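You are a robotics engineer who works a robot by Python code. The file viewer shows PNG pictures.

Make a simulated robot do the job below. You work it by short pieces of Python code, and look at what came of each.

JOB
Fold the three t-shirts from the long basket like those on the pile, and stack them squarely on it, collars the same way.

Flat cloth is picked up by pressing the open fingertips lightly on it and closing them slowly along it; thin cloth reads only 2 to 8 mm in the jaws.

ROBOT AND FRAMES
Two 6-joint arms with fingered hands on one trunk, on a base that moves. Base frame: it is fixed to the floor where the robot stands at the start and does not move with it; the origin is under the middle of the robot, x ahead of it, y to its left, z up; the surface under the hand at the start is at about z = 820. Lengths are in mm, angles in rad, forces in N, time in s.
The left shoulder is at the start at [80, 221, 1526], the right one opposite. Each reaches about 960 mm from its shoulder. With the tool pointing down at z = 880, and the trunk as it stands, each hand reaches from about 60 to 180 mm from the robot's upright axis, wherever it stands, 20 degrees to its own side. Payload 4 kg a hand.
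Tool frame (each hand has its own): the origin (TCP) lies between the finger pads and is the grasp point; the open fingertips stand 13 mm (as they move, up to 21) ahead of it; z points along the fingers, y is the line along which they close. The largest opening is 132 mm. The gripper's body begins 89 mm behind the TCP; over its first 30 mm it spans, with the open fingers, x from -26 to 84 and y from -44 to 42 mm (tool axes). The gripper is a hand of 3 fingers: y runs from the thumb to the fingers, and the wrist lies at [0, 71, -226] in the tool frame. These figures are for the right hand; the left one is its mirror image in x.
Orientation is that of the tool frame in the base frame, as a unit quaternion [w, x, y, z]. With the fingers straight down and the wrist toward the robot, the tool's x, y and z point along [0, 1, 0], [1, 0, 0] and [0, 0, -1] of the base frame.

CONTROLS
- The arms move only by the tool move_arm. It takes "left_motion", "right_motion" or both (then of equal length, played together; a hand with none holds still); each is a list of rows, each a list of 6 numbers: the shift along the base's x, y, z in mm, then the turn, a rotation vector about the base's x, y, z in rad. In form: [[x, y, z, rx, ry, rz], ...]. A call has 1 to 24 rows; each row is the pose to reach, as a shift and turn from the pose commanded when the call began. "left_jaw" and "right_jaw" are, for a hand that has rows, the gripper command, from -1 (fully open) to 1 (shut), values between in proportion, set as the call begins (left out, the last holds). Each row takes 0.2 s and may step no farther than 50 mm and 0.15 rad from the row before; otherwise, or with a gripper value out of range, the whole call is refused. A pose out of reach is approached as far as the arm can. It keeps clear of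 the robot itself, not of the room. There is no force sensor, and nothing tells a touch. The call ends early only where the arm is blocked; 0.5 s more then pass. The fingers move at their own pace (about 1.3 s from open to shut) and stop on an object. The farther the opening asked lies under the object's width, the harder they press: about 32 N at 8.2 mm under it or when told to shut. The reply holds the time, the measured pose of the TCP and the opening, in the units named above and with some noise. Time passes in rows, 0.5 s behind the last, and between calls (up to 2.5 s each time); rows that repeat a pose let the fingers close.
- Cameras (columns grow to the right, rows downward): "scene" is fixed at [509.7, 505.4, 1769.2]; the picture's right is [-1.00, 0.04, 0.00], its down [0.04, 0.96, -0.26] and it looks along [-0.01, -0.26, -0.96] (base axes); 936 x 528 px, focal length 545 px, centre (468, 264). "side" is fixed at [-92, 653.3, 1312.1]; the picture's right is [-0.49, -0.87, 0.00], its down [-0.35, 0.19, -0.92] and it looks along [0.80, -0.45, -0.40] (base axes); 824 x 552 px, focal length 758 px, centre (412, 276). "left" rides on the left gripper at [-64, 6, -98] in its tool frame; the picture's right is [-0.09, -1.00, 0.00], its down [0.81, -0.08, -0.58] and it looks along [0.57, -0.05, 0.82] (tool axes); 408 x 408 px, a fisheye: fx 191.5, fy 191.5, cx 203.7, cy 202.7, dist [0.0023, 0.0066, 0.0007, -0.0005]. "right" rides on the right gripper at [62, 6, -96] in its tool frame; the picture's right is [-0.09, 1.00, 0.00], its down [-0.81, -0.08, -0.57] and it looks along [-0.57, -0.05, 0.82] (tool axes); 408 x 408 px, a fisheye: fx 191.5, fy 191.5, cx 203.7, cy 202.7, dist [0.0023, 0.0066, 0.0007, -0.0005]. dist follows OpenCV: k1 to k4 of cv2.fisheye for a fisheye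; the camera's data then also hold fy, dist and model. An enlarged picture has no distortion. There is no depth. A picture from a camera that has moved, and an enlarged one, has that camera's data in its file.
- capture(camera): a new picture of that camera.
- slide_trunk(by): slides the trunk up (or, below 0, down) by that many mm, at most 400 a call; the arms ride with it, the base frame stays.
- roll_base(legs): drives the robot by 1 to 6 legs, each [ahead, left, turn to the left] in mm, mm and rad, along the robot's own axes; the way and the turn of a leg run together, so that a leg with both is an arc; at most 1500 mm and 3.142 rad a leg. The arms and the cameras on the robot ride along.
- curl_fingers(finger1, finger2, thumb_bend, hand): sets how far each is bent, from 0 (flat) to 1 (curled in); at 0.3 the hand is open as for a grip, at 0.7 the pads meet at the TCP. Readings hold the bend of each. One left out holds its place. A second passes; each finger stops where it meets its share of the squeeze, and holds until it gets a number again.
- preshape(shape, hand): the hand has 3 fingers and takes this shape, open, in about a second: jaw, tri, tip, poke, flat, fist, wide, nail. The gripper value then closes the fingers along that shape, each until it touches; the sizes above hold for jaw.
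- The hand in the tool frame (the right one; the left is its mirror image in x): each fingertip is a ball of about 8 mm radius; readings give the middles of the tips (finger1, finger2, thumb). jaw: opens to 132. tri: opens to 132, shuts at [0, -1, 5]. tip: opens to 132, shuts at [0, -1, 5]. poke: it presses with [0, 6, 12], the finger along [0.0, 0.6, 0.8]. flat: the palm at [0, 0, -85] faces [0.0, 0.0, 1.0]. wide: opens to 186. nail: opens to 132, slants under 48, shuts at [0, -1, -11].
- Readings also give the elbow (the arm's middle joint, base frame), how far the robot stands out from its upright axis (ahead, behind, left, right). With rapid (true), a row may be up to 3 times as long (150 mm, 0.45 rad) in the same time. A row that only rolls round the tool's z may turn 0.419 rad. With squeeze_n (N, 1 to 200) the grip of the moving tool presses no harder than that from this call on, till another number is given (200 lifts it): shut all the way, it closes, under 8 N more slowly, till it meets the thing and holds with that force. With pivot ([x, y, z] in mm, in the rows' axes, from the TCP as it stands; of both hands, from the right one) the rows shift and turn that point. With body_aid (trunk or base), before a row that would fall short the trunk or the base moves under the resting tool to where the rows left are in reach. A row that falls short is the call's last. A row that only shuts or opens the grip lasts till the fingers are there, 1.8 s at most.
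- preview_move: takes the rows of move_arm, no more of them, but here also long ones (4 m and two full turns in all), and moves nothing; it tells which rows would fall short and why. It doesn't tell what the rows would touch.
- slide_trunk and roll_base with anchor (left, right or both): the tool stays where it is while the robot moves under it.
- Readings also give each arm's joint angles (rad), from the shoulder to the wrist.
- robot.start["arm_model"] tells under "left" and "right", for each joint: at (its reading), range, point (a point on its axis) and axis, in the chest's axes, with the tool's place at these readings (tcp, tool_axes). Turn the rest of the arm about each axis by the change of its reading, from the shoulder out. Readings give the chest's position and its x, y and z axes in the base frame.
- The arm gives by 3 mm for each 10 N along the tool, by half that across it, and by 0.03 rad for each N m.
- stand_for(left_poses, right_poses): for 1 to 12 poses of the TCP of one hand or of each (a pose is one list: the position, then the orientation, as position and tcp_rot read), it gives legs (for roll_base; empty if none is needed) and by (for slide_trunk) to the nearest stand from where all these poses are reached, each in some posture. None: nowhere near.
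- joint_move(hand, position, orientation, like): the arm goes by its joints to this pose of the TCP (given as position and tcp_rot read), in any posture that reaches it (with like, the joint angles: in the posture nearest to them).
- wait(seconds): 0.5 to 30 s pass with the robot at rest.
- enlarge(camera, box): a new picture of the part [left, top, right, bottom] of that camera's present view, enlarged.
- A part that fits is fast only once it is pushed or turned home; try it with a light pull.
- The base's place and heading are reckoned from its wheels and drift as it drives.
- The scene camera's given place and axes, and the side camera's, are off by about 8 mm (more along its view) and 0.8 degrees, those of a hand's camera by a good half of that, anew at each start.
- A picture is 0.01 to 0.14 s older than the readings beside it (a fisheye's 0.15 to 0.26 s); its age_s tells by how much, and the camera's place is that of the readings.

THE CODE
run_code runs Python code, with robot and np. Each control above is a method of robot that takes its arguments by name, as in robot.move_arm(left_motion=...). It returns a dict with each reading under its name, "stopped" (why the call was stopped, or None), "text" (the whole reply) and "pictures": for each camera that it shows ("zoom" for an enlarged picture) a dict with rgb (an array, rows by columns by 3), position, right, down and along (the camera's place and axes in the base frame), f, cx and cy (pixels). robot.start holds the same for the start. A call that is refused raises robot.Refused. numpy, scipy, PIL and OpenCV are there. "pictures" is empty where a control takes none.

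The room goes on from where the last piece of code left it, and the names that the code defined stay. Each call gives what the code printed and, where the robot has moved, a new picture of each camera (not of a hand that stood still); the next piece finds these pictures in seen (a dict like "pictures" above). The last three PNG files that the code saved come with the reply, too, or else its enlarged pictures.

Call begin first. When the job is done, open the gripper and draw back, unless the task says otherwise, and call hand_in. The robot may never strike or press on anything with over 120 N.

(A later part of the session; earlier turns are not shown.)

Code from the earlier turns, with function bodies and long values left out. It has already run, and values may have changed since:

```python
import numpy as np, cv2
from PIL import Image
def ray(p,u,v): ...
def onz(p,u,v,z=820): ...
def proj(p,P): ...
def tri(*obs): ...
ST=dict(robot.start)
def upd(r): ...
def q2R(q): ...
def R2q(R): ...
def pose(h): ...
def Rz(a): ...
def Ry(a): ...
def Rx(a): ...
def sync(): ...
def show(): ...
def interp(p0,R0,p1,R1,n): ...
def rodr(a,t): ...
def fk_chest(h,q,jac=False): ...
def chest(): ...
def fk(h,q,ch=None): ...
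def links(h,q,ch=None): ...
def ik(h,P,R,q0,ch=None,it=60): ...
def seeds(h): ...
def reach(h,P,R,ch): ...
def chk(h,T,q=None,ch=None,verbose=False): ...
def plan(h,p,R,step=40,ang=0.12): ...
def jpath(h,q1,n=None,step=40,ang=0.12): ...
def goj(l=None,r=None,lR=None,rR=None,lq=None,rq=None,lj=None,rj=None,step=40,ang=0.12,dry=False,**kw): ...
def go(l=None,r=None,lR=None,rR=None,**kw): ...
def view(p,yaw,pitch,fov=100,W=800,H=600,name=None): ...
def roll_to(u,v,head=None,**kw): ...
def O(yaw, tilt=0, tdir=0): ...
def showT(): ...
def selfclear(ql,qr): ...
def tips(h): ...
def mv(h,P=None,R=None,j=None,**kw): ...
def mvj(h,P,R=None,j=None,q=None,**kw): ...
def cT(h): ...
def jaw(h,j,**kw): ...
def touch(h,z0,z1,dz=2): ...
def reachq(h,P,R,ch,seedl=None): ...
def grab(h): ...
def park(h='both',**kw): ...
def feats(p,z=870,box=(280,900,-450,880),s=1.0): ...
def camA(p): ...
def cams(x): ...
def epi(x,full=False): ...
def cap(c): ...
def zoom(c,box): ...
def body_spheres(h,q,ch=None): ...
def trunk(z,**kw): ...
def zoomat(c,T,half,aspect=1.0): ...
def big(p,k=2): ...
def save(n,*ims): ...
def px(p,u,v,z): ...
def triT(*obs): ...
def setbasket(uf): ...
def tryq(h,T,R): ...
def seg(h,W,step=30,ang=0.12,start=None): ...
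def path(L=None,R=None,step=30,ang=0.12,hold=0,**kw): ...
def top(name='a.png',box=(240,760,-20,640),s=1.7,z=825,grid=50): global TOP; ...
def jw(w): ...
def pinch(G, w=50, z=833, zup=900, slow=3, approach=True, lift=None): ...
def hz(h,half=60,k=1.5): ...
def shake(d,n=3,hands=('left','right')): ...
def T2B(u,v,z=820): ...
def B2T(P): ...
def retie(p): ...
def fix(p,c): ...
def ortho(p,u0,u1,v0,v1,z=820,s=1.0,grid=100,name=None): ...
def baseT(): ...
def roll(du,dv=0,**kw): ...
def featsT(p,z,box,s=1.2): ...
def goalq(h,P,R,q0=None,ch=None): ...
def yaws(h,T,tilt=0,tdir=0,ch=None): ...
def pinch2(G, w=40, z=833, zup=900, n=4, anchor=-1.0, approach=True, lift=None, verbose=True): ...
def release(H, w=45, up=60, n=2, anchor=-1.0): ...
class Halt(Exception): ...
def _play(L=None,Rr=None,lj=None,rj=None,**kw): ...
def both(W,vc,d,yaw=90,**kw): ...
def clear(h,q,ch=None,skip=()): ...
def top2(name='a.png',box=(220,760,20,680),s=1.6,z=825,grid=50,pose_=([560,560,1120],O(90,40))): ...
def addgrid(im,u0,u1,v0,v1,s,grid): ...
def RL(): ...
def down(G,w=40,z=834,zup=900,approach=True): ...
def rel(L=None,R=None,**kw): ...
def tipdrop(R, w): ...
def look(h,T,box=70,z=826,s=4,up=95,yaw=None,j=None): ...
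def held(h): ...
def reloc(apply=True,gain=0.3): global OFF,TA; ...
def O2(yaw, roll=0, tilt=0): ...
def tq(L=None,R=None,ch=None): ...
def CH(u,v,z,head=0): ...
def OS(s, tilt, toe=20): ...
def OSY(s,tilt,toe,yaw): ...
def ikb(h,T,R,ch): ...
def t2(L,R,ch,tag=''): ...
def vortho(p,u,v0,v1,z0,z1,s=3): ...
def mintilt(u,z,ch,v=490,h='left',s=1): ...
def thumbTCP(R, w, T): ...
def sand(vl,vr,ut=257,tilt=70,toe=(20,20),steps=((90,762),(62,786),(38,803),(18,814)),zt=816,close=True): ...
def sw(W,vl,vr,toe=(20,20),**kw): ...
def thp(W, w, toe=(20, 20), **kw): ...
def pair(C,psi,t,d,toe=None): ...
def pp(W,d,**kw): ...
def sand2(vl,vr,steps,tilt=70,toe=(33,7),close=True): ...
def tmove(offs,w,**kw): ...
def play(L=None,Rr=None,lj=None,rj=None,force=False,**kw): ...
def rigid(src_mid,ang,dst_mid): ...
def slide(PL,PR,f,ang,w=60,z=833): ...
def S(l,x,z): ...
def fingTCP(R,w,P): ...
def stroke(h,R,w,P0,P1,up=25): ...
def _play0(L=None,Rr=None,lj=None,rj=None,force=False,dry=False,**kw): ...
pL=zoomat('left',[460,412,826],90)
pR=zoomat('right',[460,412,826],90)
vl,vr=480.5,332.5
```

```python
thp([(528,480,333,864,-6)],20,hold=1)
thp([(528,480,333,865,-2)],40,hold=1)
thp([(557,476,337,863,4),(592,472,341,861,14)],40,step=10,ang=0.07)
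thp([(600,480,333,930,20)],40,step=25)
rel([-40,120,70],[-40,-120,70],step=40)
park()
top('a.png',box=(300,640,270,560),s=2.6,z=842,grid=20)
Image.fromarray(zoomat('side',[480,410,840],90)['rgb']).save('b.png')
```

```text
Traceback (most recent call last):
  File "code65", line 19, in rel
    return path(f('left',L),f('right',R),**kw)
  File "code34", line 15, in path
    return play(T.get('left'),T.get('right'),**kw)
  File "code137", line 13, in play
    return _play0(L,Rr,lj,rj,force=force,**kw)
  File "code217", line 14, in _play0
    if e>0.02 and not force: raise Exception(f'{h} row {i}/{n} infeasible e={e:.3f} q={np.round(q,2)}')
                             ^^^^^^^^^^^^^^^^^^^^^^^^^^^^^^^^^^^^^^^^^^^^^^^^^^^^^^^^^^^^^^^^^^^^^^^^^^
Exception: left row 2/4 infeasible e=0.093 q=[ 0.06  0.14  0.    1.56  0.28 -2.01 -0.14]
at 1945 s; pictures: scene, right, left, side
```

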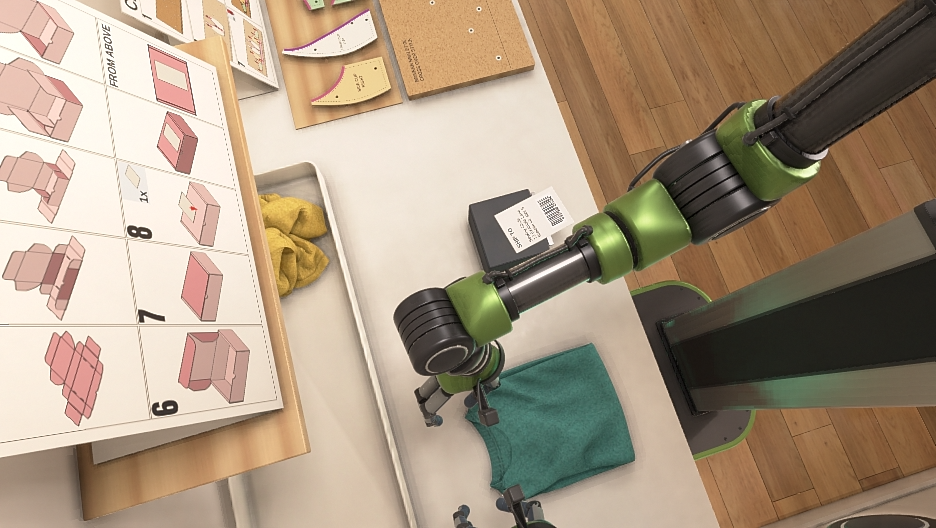

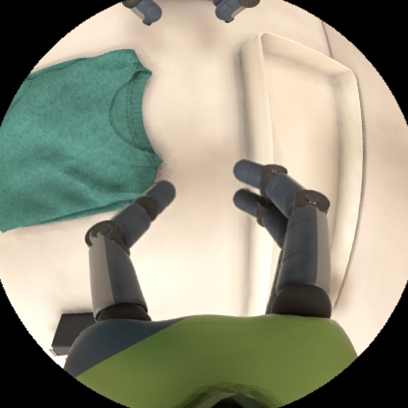

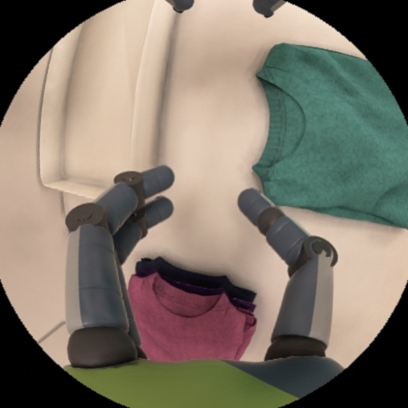

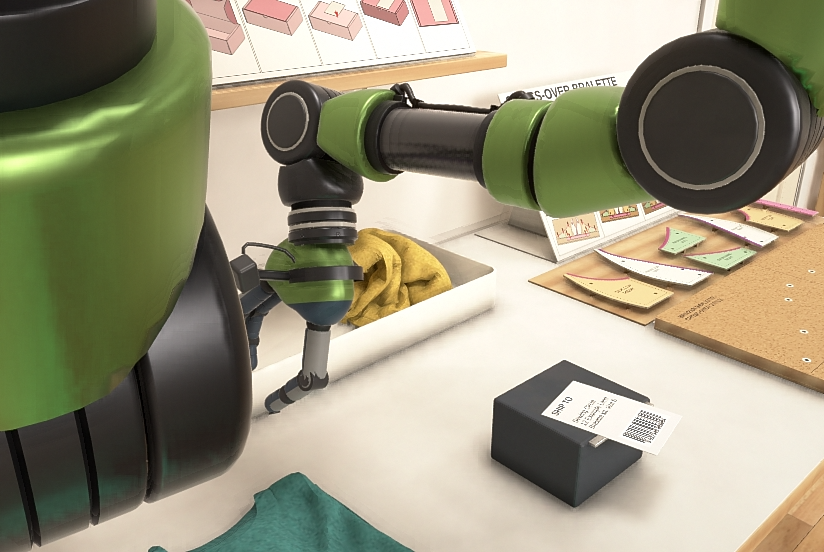

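```python
park()
top('a.png',box=(300,640,270,560),s=2.6,z=842,grid=20)
Image.fromarray(zoomat('scene',[470,410,840],75)['rgb']).save('b.png');showT()
```

```text
left T [576.3, 750.3, 1078.7] w 40.4 j [0.42, -0.16, 0.0, 2.06, 0.6, -1.5, 1.2]
right T [502.8, -79.4, 1076.7] w 39.2 j [0.76, -0.15, 0.0, 2.05, 0.61, -1.5, 1.2]
baseT [ 71.7 407.3] 0.217 chestz 1577.4 t 1948.8
at 1949 s; pictures: scene, right, left, side, a.png, b.png
```

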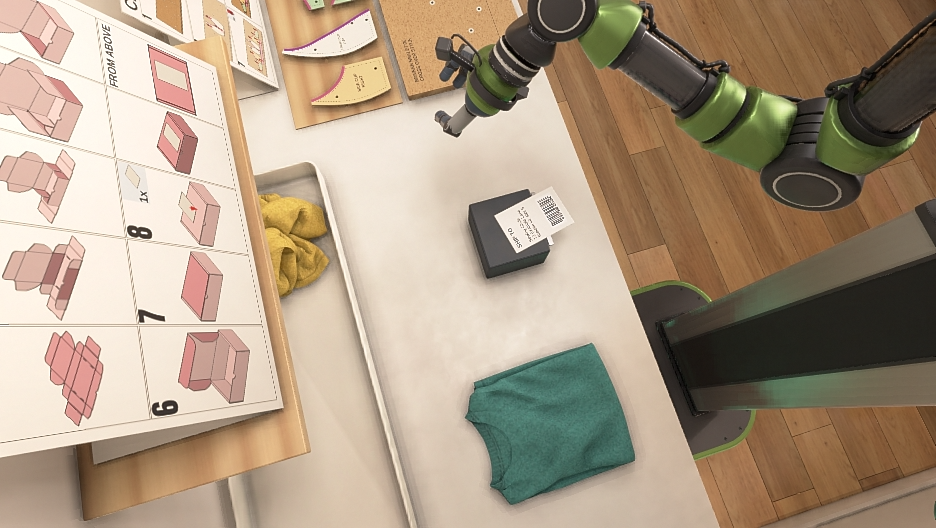

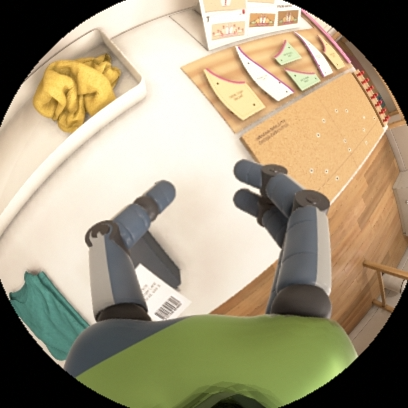

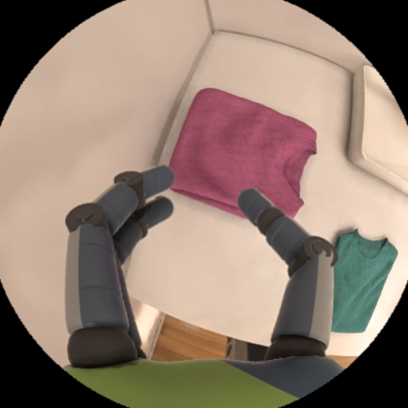

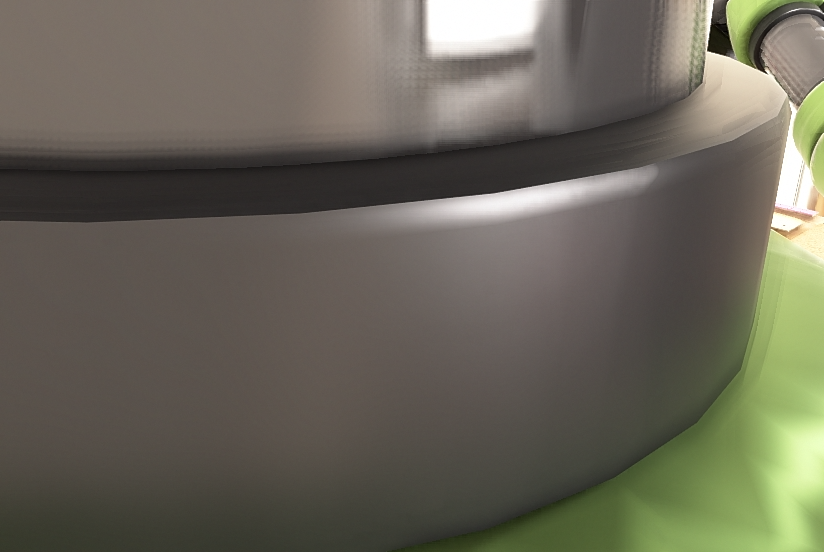

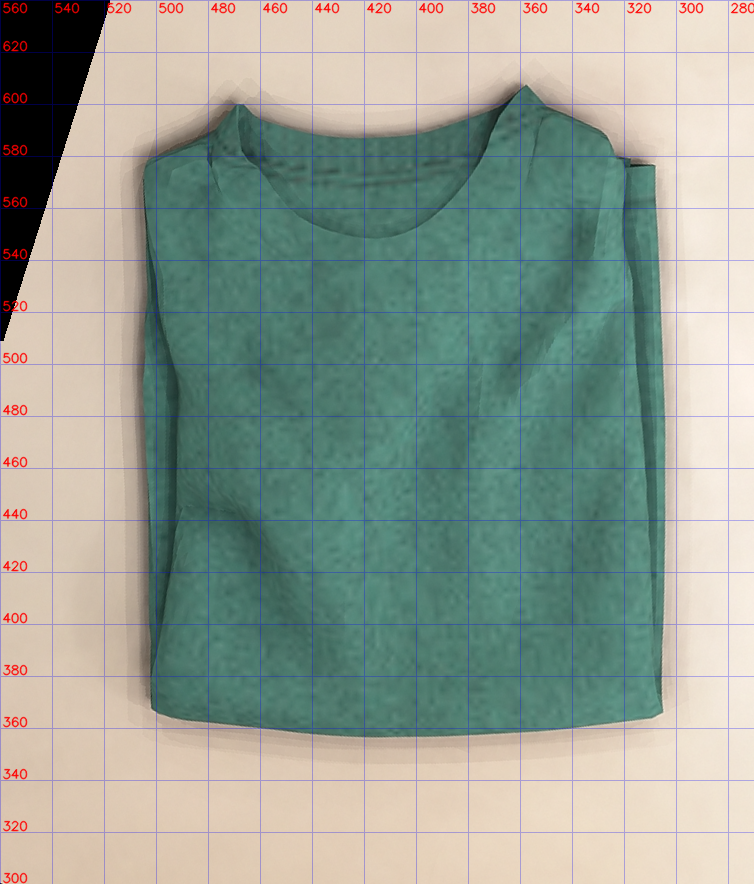

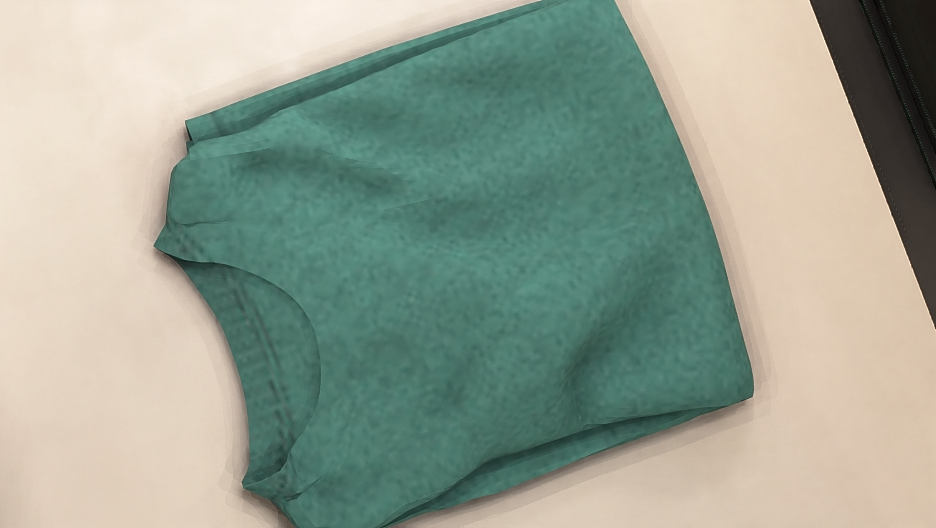

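```python
roll(-100,3);trunk(1540);showT()
for y in(-90,-45,0,45,90): tq(([470,405,842],O(y,0)))
tq(([340,412,842],O(90,0)))
```

```text
left T [478.3, 755.0, 1043.2] w 40.4 j [0.42, -0.16, 0.0, 2.06, 0.6, -1.5, 1.2]
right T [404.4, -73.7, 1041.0] w 39.2 j [0.76, -0.15, 0.0, 2.05, 0.61, -1.5, 1.2]
baseT [-23.1 412.2] 0.213 chestz 1541.5 t 1952.1
  left [470, 405, 842] e0.001 m0.36 [-0.61, 0.46, 0.0, 0.75, -0.55, -1.65, -0.87] (58, 'fing', 'table') self 
  left [470, 405, 842] e0.000 m0.28 [-0.52, 0.66, 0.0, 0.39, -0.16, -1.73, -0.22] (58, 'fing', 'table') self 
  left [470, 405, 842] e0.001 m0.27 [-0.42, 0.61, 0.0, 0.48, 0.28, -1.74, 0.39] (58, 'fing', 'table') self 
  left [470, 405, 842] e0.001 m0.43 [-0.35, 0.41, 0.0, 0.84, 0.63, -1.58, 1.04] (58, 'fing', 'table') self 
  left [470, 405, 842] e0.000 m0.84 [-0.34, 0.22, 0.0, 1.12, 0.72, -1.16, 1.69] (58, 'fing', 'table') self 
  left [340, 412, 842] e0.001 m0.88 [-0.47, -0.13, 0.0, 1.52, 0.68, -1.13, 1.83] (58, 'fing', 'table') self
at 1952 s; pictures: scene, right, left, side
```

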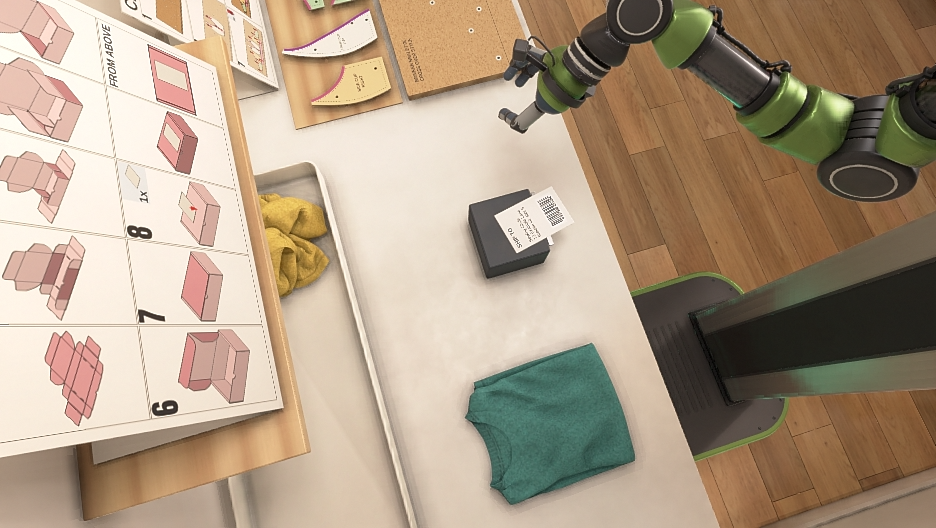

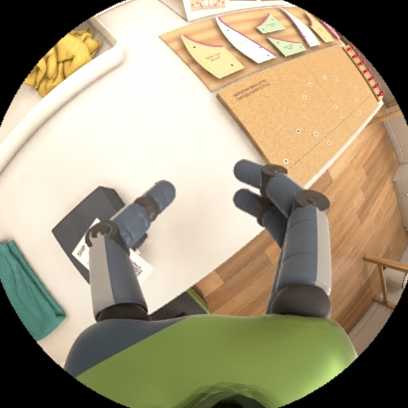

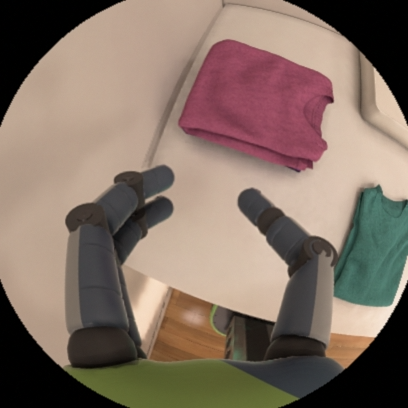

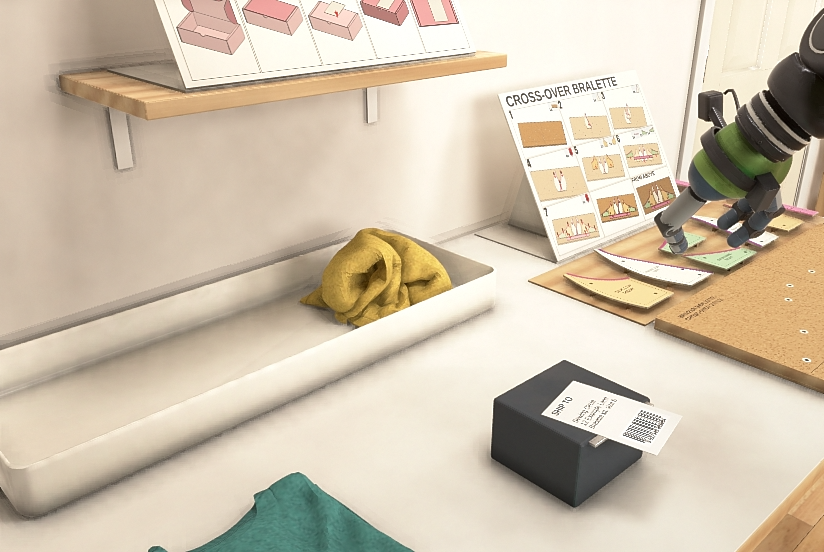

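```python
trunk(1525)
mvj('left',[470,430,950],O(0,10),j=jw(116),step=45,ang=.14)
down({'left':(468,405,O(-90,0))},w=116,z=842,zup=895)
path(L=[([455,407,842],O(-45,0)),([450,409,842],O(0,0)),([450,411,842],O(45,0)),([450,412,842],O(90,0))],step=10,ang=0.07,hold=2)
showT()
top('a.png',box=(280,620,270,560),s=2.6,z=842,grid=20)
```

```text
Traceback (most recent call last):
  File "code235", line 2, in <module>
    mvj('left',[470,430,950],O(0,10),j=jw(116),step=45,ang=.14)
    ~~~^^^^^^^^^^^^^^^^^^^^^^^^^^^^^^^^^^^^^^^^^^^^^^^^^^^^^^^^
  File "code19", line 9, in mvj
    return goj(l=T2B(*P),lR=R,lj=j,lq=q,**kw) if h=='left' else goj(r=T2B(*P),rR=R,rj=j,rq=q,**kw)
           ~~~^^^^^^^^^^^^^^^^^^^^^^^^^^^^^^^
  File "code7", line 8, in goj
    if e>5e-3: raise Exception(f'{h} unreachable {e} {q}')
               ^^^^^^^^^^^^^^^^^^^^^^^^^^^^^^^^^^^^^^^^^^^
Exception: left unreachable 0.22072566418494355 [-0.41  0.29  0.    1.42  0.26 -2.01  0.52]
at 1953 s; pictures: scene, right, left, side
```

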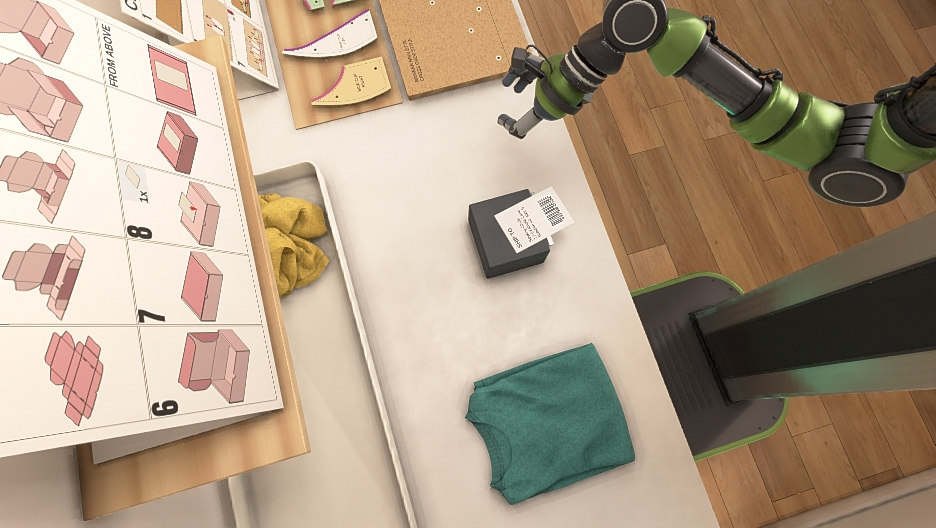

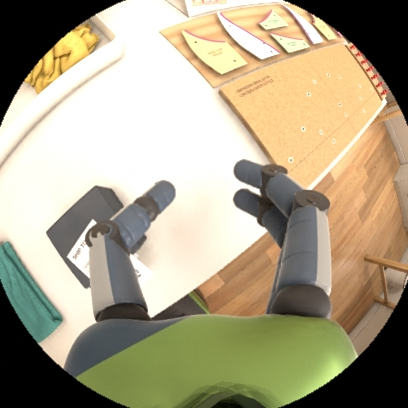

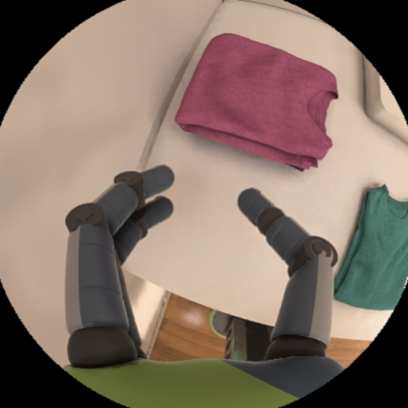

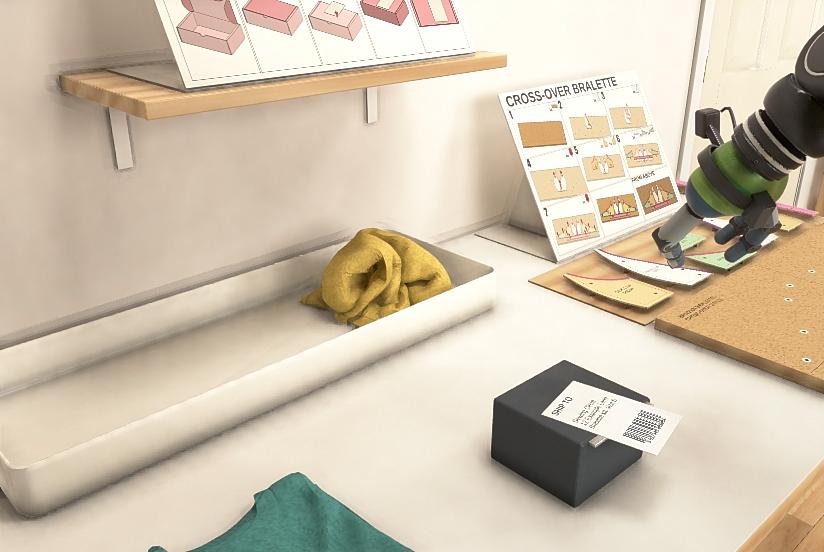

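```python
trunk(1540)
mvj('left',[470,430,950],O(0,28),j=jw(116),step=45,ang=.14)
mvj('left',[468,405,905],O(-90,8),step=45,ang=.14)
down({'left':(468,405,O(-90,0))},w=116,z=842,approach=False)
path(L=[([455,407,842],O(-45,0)),([450,409,842],O(0,0)),([450,411,842],O(45,0)),([450,412,842],O(90,0))],step=10,ang=0.07,hold=2)
showT()
top('a.png',box=(280,620,270,560),s=2.6,z=842,grid=20)
```

```text
left down [468.6 404.  843.1] tipz [829.3 829.2 831.4]
left T [450.5, 413.5, 841.7] w 106.4 j [-0.35, 0.13, 0.0, 1.24, 0.7, -1.19, 1.72]
right T [403.7, -74.4, 1039.7] w 39.2 j [0.76, -0.15, 0.0, 2.06, 0.61, -1.51, 1.2]
baseT [-23.  412.1] 0.213 chestz 1536.3 t 1974.4
at 1975 s; pictures: scene, right, left, side, a.png
```

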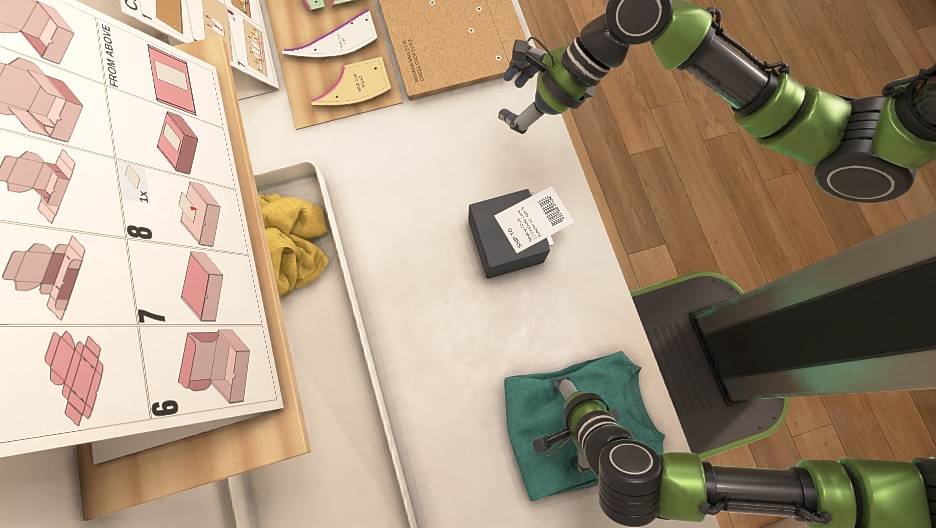

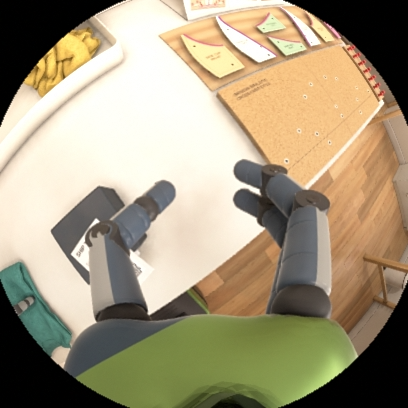

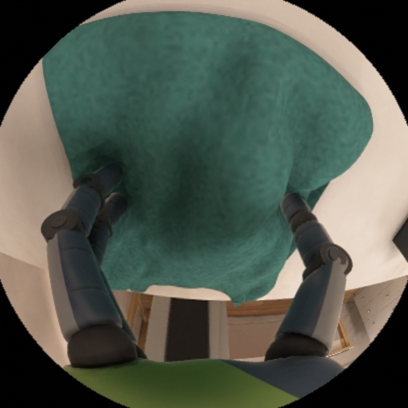

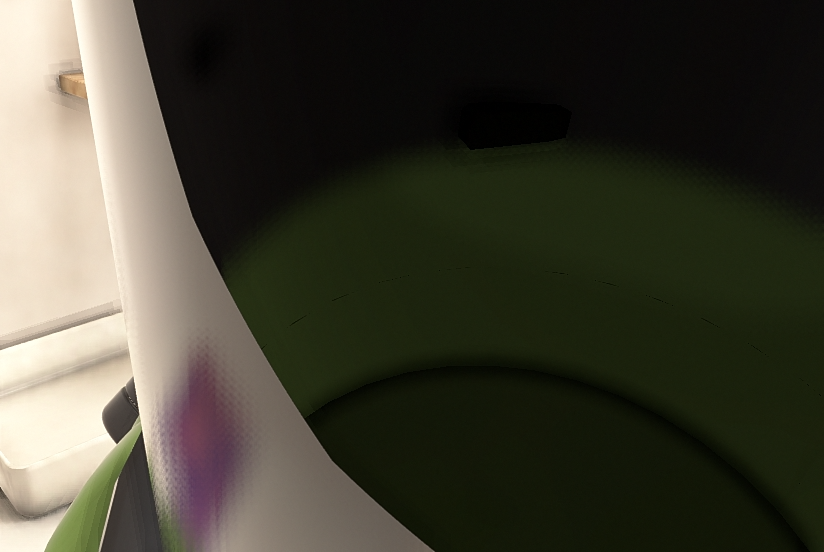

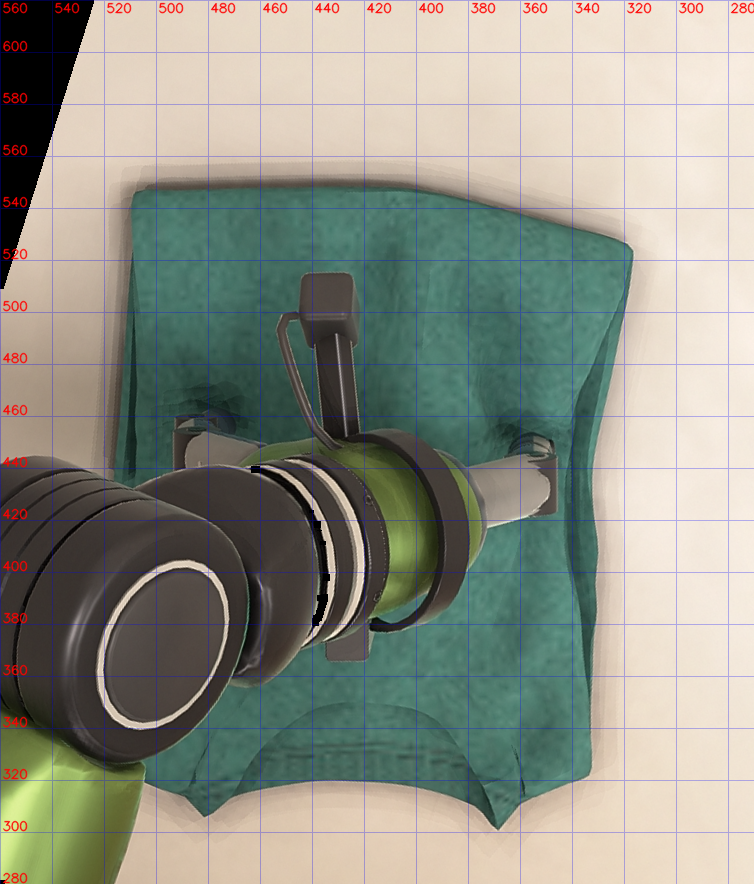

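```python
path(L=[([450,410,843],O(90,0))],lj=jw(126),hold=3);print(ST['left_grip_width'])
rel([0,0,70],None,step=20);park('left')
top('a.png',box=(280,620,270,560),s=2.6,z=842,grid=20)
Image.fromarray(zoomat('scene',[430,420,840],80)['rgb']).save('b.png')
```

```text
125.2
at 1980 s; pictures: scene, left, side, a.png, b.png
```

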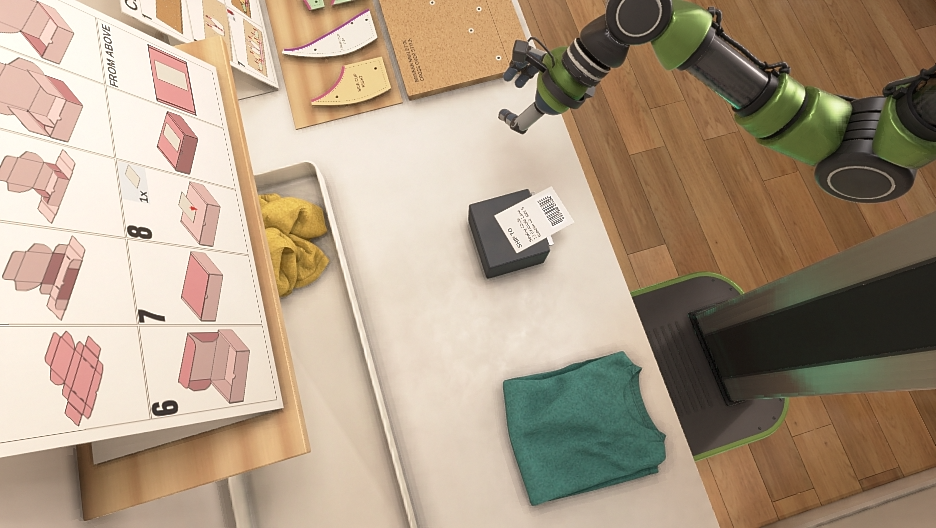

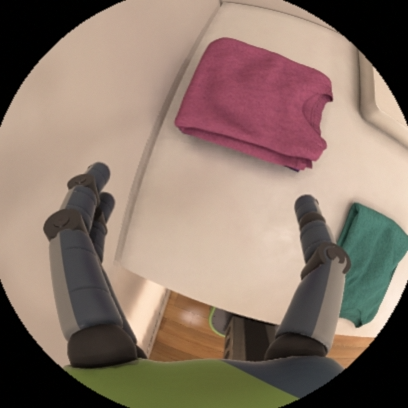

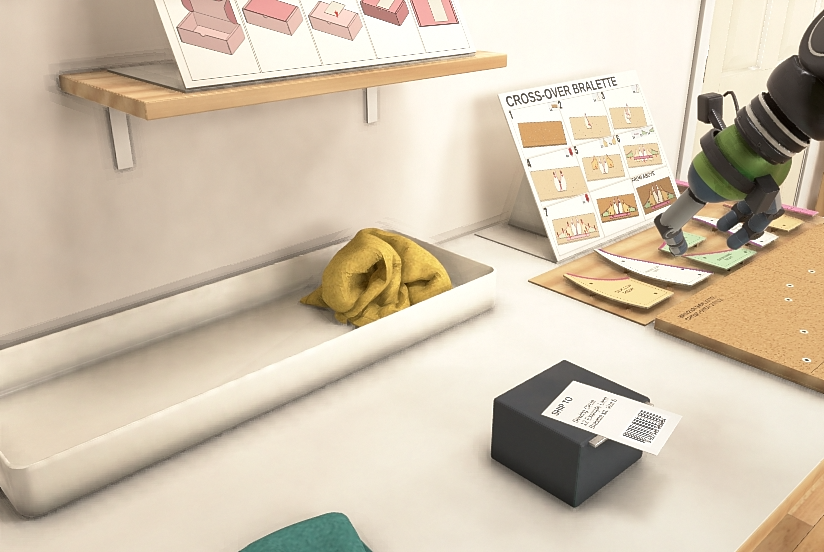

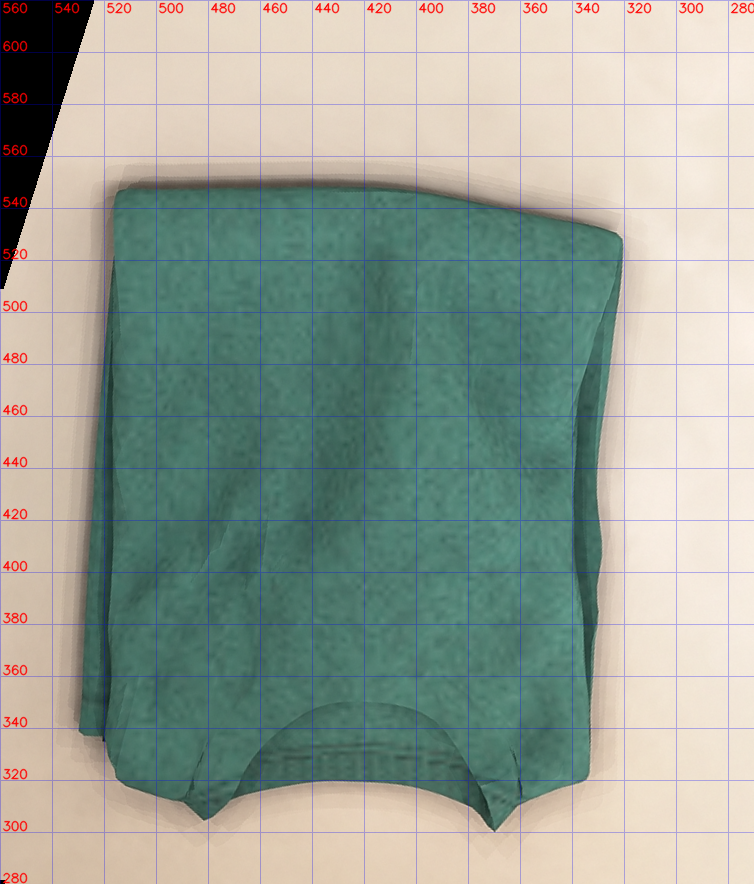

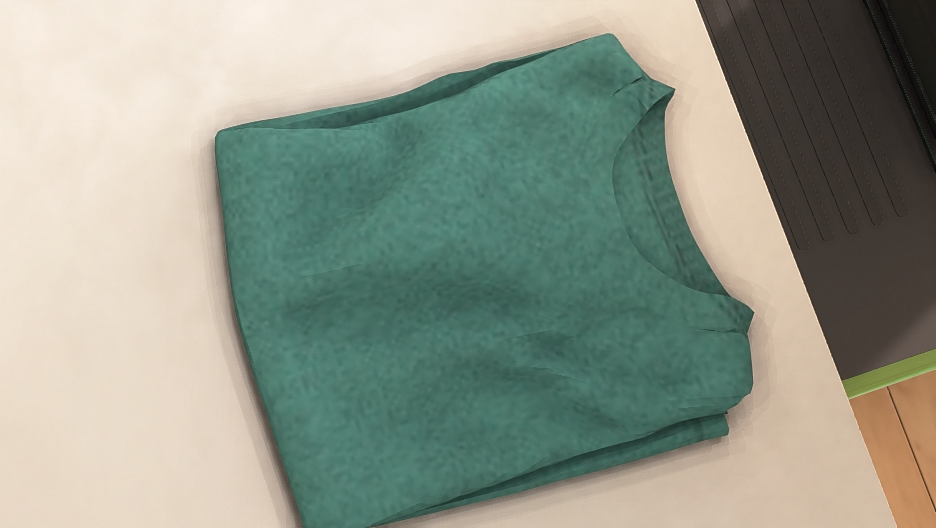

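```python
f=rigid(np.array([332.,430.]),3.5,np.array([232.,413.]));P0=(405,425);print(f(P0))
down({'left':(*P0,O(86.5,0))},w=116,z=843,zup=900)
path(L=[([*f(P0),843],O(90,0))],step=8,ang=0.03,hold=2);print(ST['left_grip_width'])
rel([0,0,70],None,step=20);park('left')
top('a.png',box=(180,500,270,560),s=2.6,z=838,grid=20)
```

```text
[305.17 412.47]
left down [405.4 425.5 843.8] tipz [830.8 831.3 832. ]
111.3
at 1993 s; pictures: scene, left, side, a.png
```

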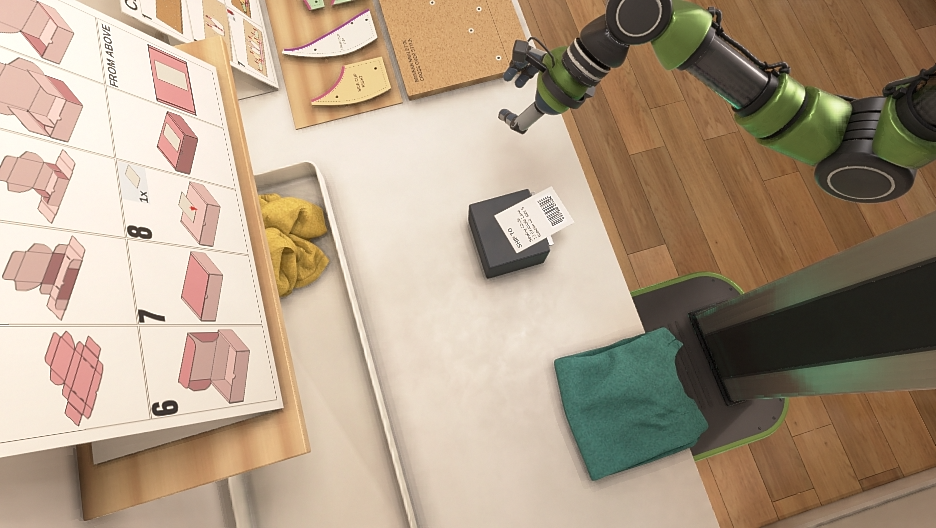

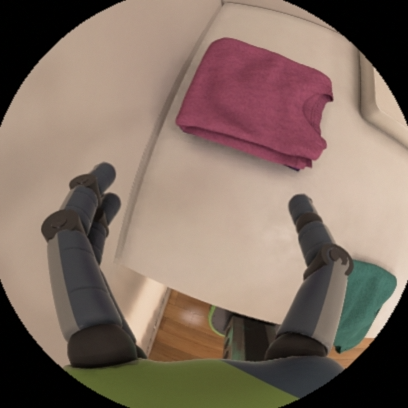

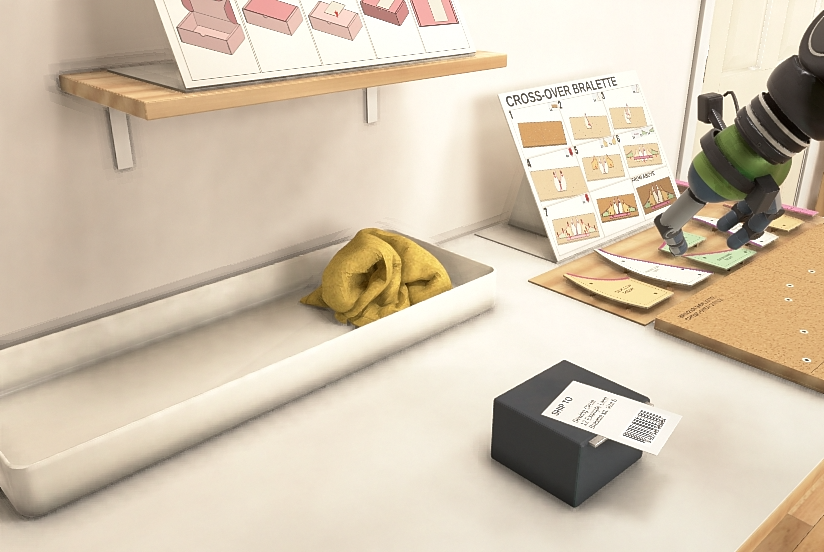

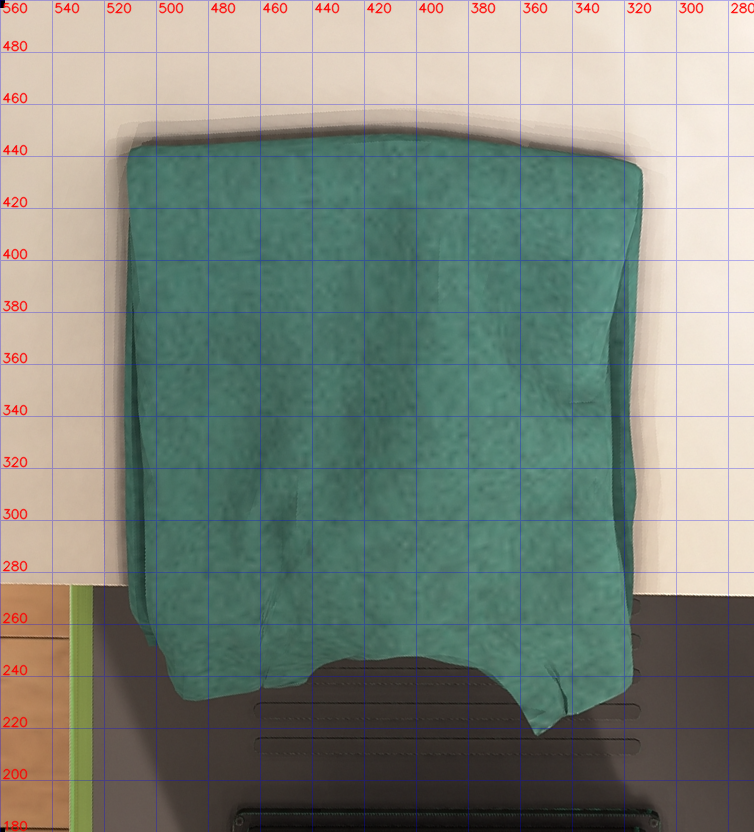

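```python
roll(-147,0);trunk(1500);showT()
Rl,Rr=OS(1,70,33),OS(-1,70,7)
goj(l=T2B(165,520,900),lR=OS(1,62,30),r=T2B(165,315,900),rR=OS(-1,62,10),step=45,ang=.14,lj=jw(120),rj=jw(120))
goj(l=T2B(*thumbTCP(Rl,120,[166,483,750])),lR=Rl,r=T2B(*thumbTCP(Rr,120,[165,343,750])),rR=Rr,step=30,ang=.1);upd(robot.wait(seconds=0.5))
pL=zoomat('left',[250,430,805],85);pR=zoomat('right',[250,395,805],85)
Image.fromarray(pL['rgb']).resize((816,816)).save('a.png');Image.fromarray(pR['rgb']).resize((816,816)).save('b.png');showT()
```

```text
left T [332.3, 756.3, 1002.6] w 115.1 j [0.41, -0.16, 0.0, 2.07, 0.6, -1.5, 1.2]
right T [261.9, -69.1, 1003.4] w 39.2 j [0.76, -0.15, 0.0, 2.06, 0.61, -1.51, 1.2]
baseT [-167.4  411.4] 0.22 chestz 1501.7 t 1995.8
clearance (2, 'tip', 'printer', 'right', 5) self (103, 'cam', 'cam', 17) margin 0.48
Traceback (most recent call last):
  File "code239", line 3, in <module>
    goj(l=T2B(165,520,900),lR=OS(1,62,30),r=T2B(165,315,900),rR=OS(-1,62,10),step=45,ang=.14,lj=jw(120),rj=jw(120))
    ~~~^^^^^^^^^^^^^^^^^^^^^^^^^^^^^^^^^^^^^^^^^^^^^^^^^^^^^^^^^^^^^^^^^^^^^^^^^^^^^^^^^^^^^^^^^^^^^^^^^^^^^^^^^^^^
  File "code7", line 15, in goj
    return play(T.get('left'),T.get('right'),lj,rj,**kw)
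  File "code137", line 13, in play
    return _play0(L,Rr,lj,rj,force=force,**kw)
  File "code217", line 23, in _play0
    if (w[0]<0 or sw_[0]<-15 or (w[2]=='printer' and w[0]<12)) and not force: raise Exception('collision')
                                                                              ^^^^^^^^^^^^^^^^^^^^^^^^^^^^
Exception: collision
at 1996 s; pictures: scene, right, left, side
```

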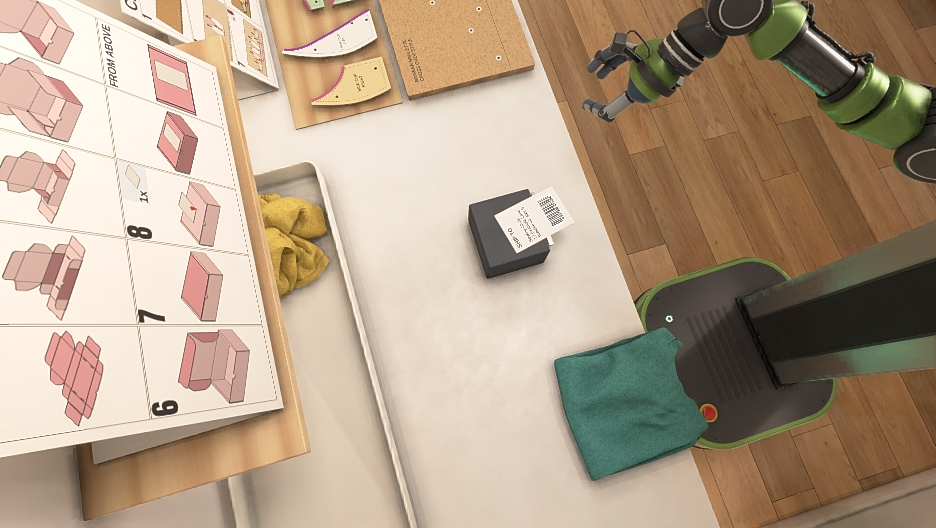

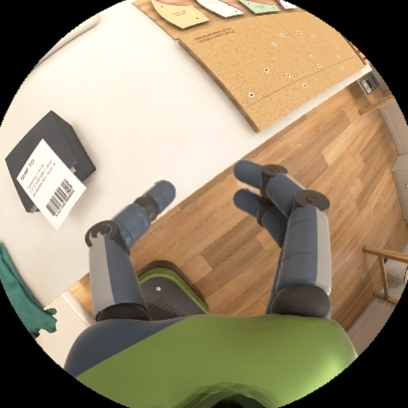

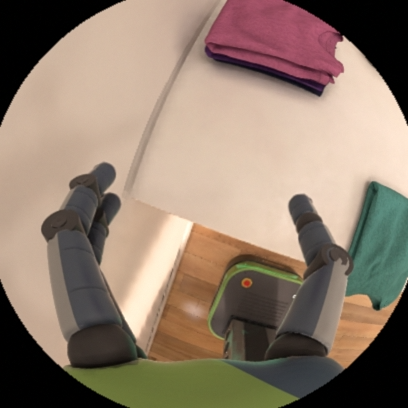

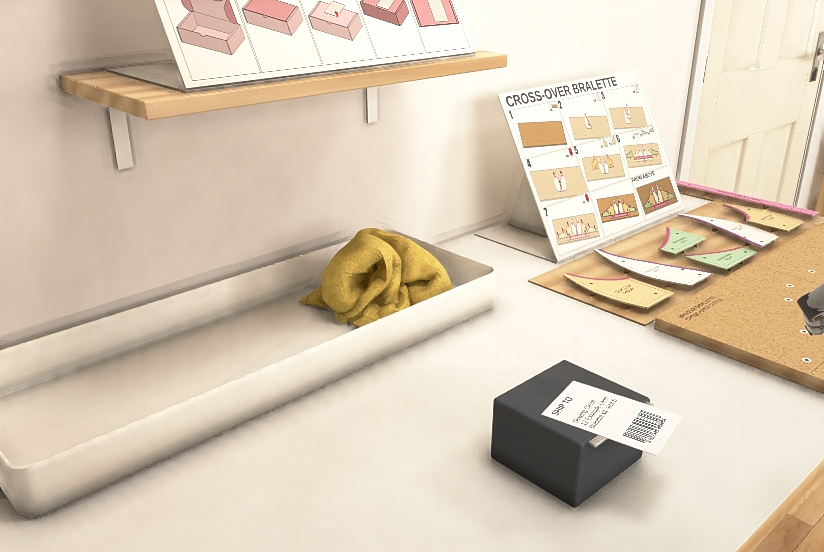

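```python
goj(l=T2B(220,560,1000),lR=OS(1,55,30),r=T2B(220,270,1010),rR=OS(-1,55,12),step=45,ang=.14,lj=jw(40),rj=jw(40))
goj(l=T2B(165,520,900),lR=OS(1,62,30),r=T2B(165,315,900),rR=OS(-1,62,10),step=45,ang=.14,lj=jw(120),rj=jw(120))
goj(l=T2B(*thumbTCP(Rl,120,[166,483,750])),lR=Rl,r=T2B(*thumbTCP(Rr,120,[165,343,750])),rR=Rr,step=30,ang=.1);upd(robot.wait(seconds=0.5))
pL=zoomat('left',[250,430,805],85);pR=zoomat('right',[250,395,805],85)
Image.fromarray(pL['rgb']).resize((816,816)).save('a.png');Image.fromarray(pR['rgb']).resize((816,816)).save('b.png');showT()
```

```text
left T [185.4, 485.5, 814.8] w 120.1 j [-0.2, -0.51, 0.0, 1.54, 0.62, -0.61, -0.72]
right T [180.8, 342.0, 815.7] w 118.8 j [-0.97, -0.47, 0.0, 1.56, -0.53, -0.77, 1.18]
baseT [-167.4  411.4] 0.22 chestz 1502.5 t 2003.8
at 2004 s; pictures: scene, right, left, side, a.png, b.png
```

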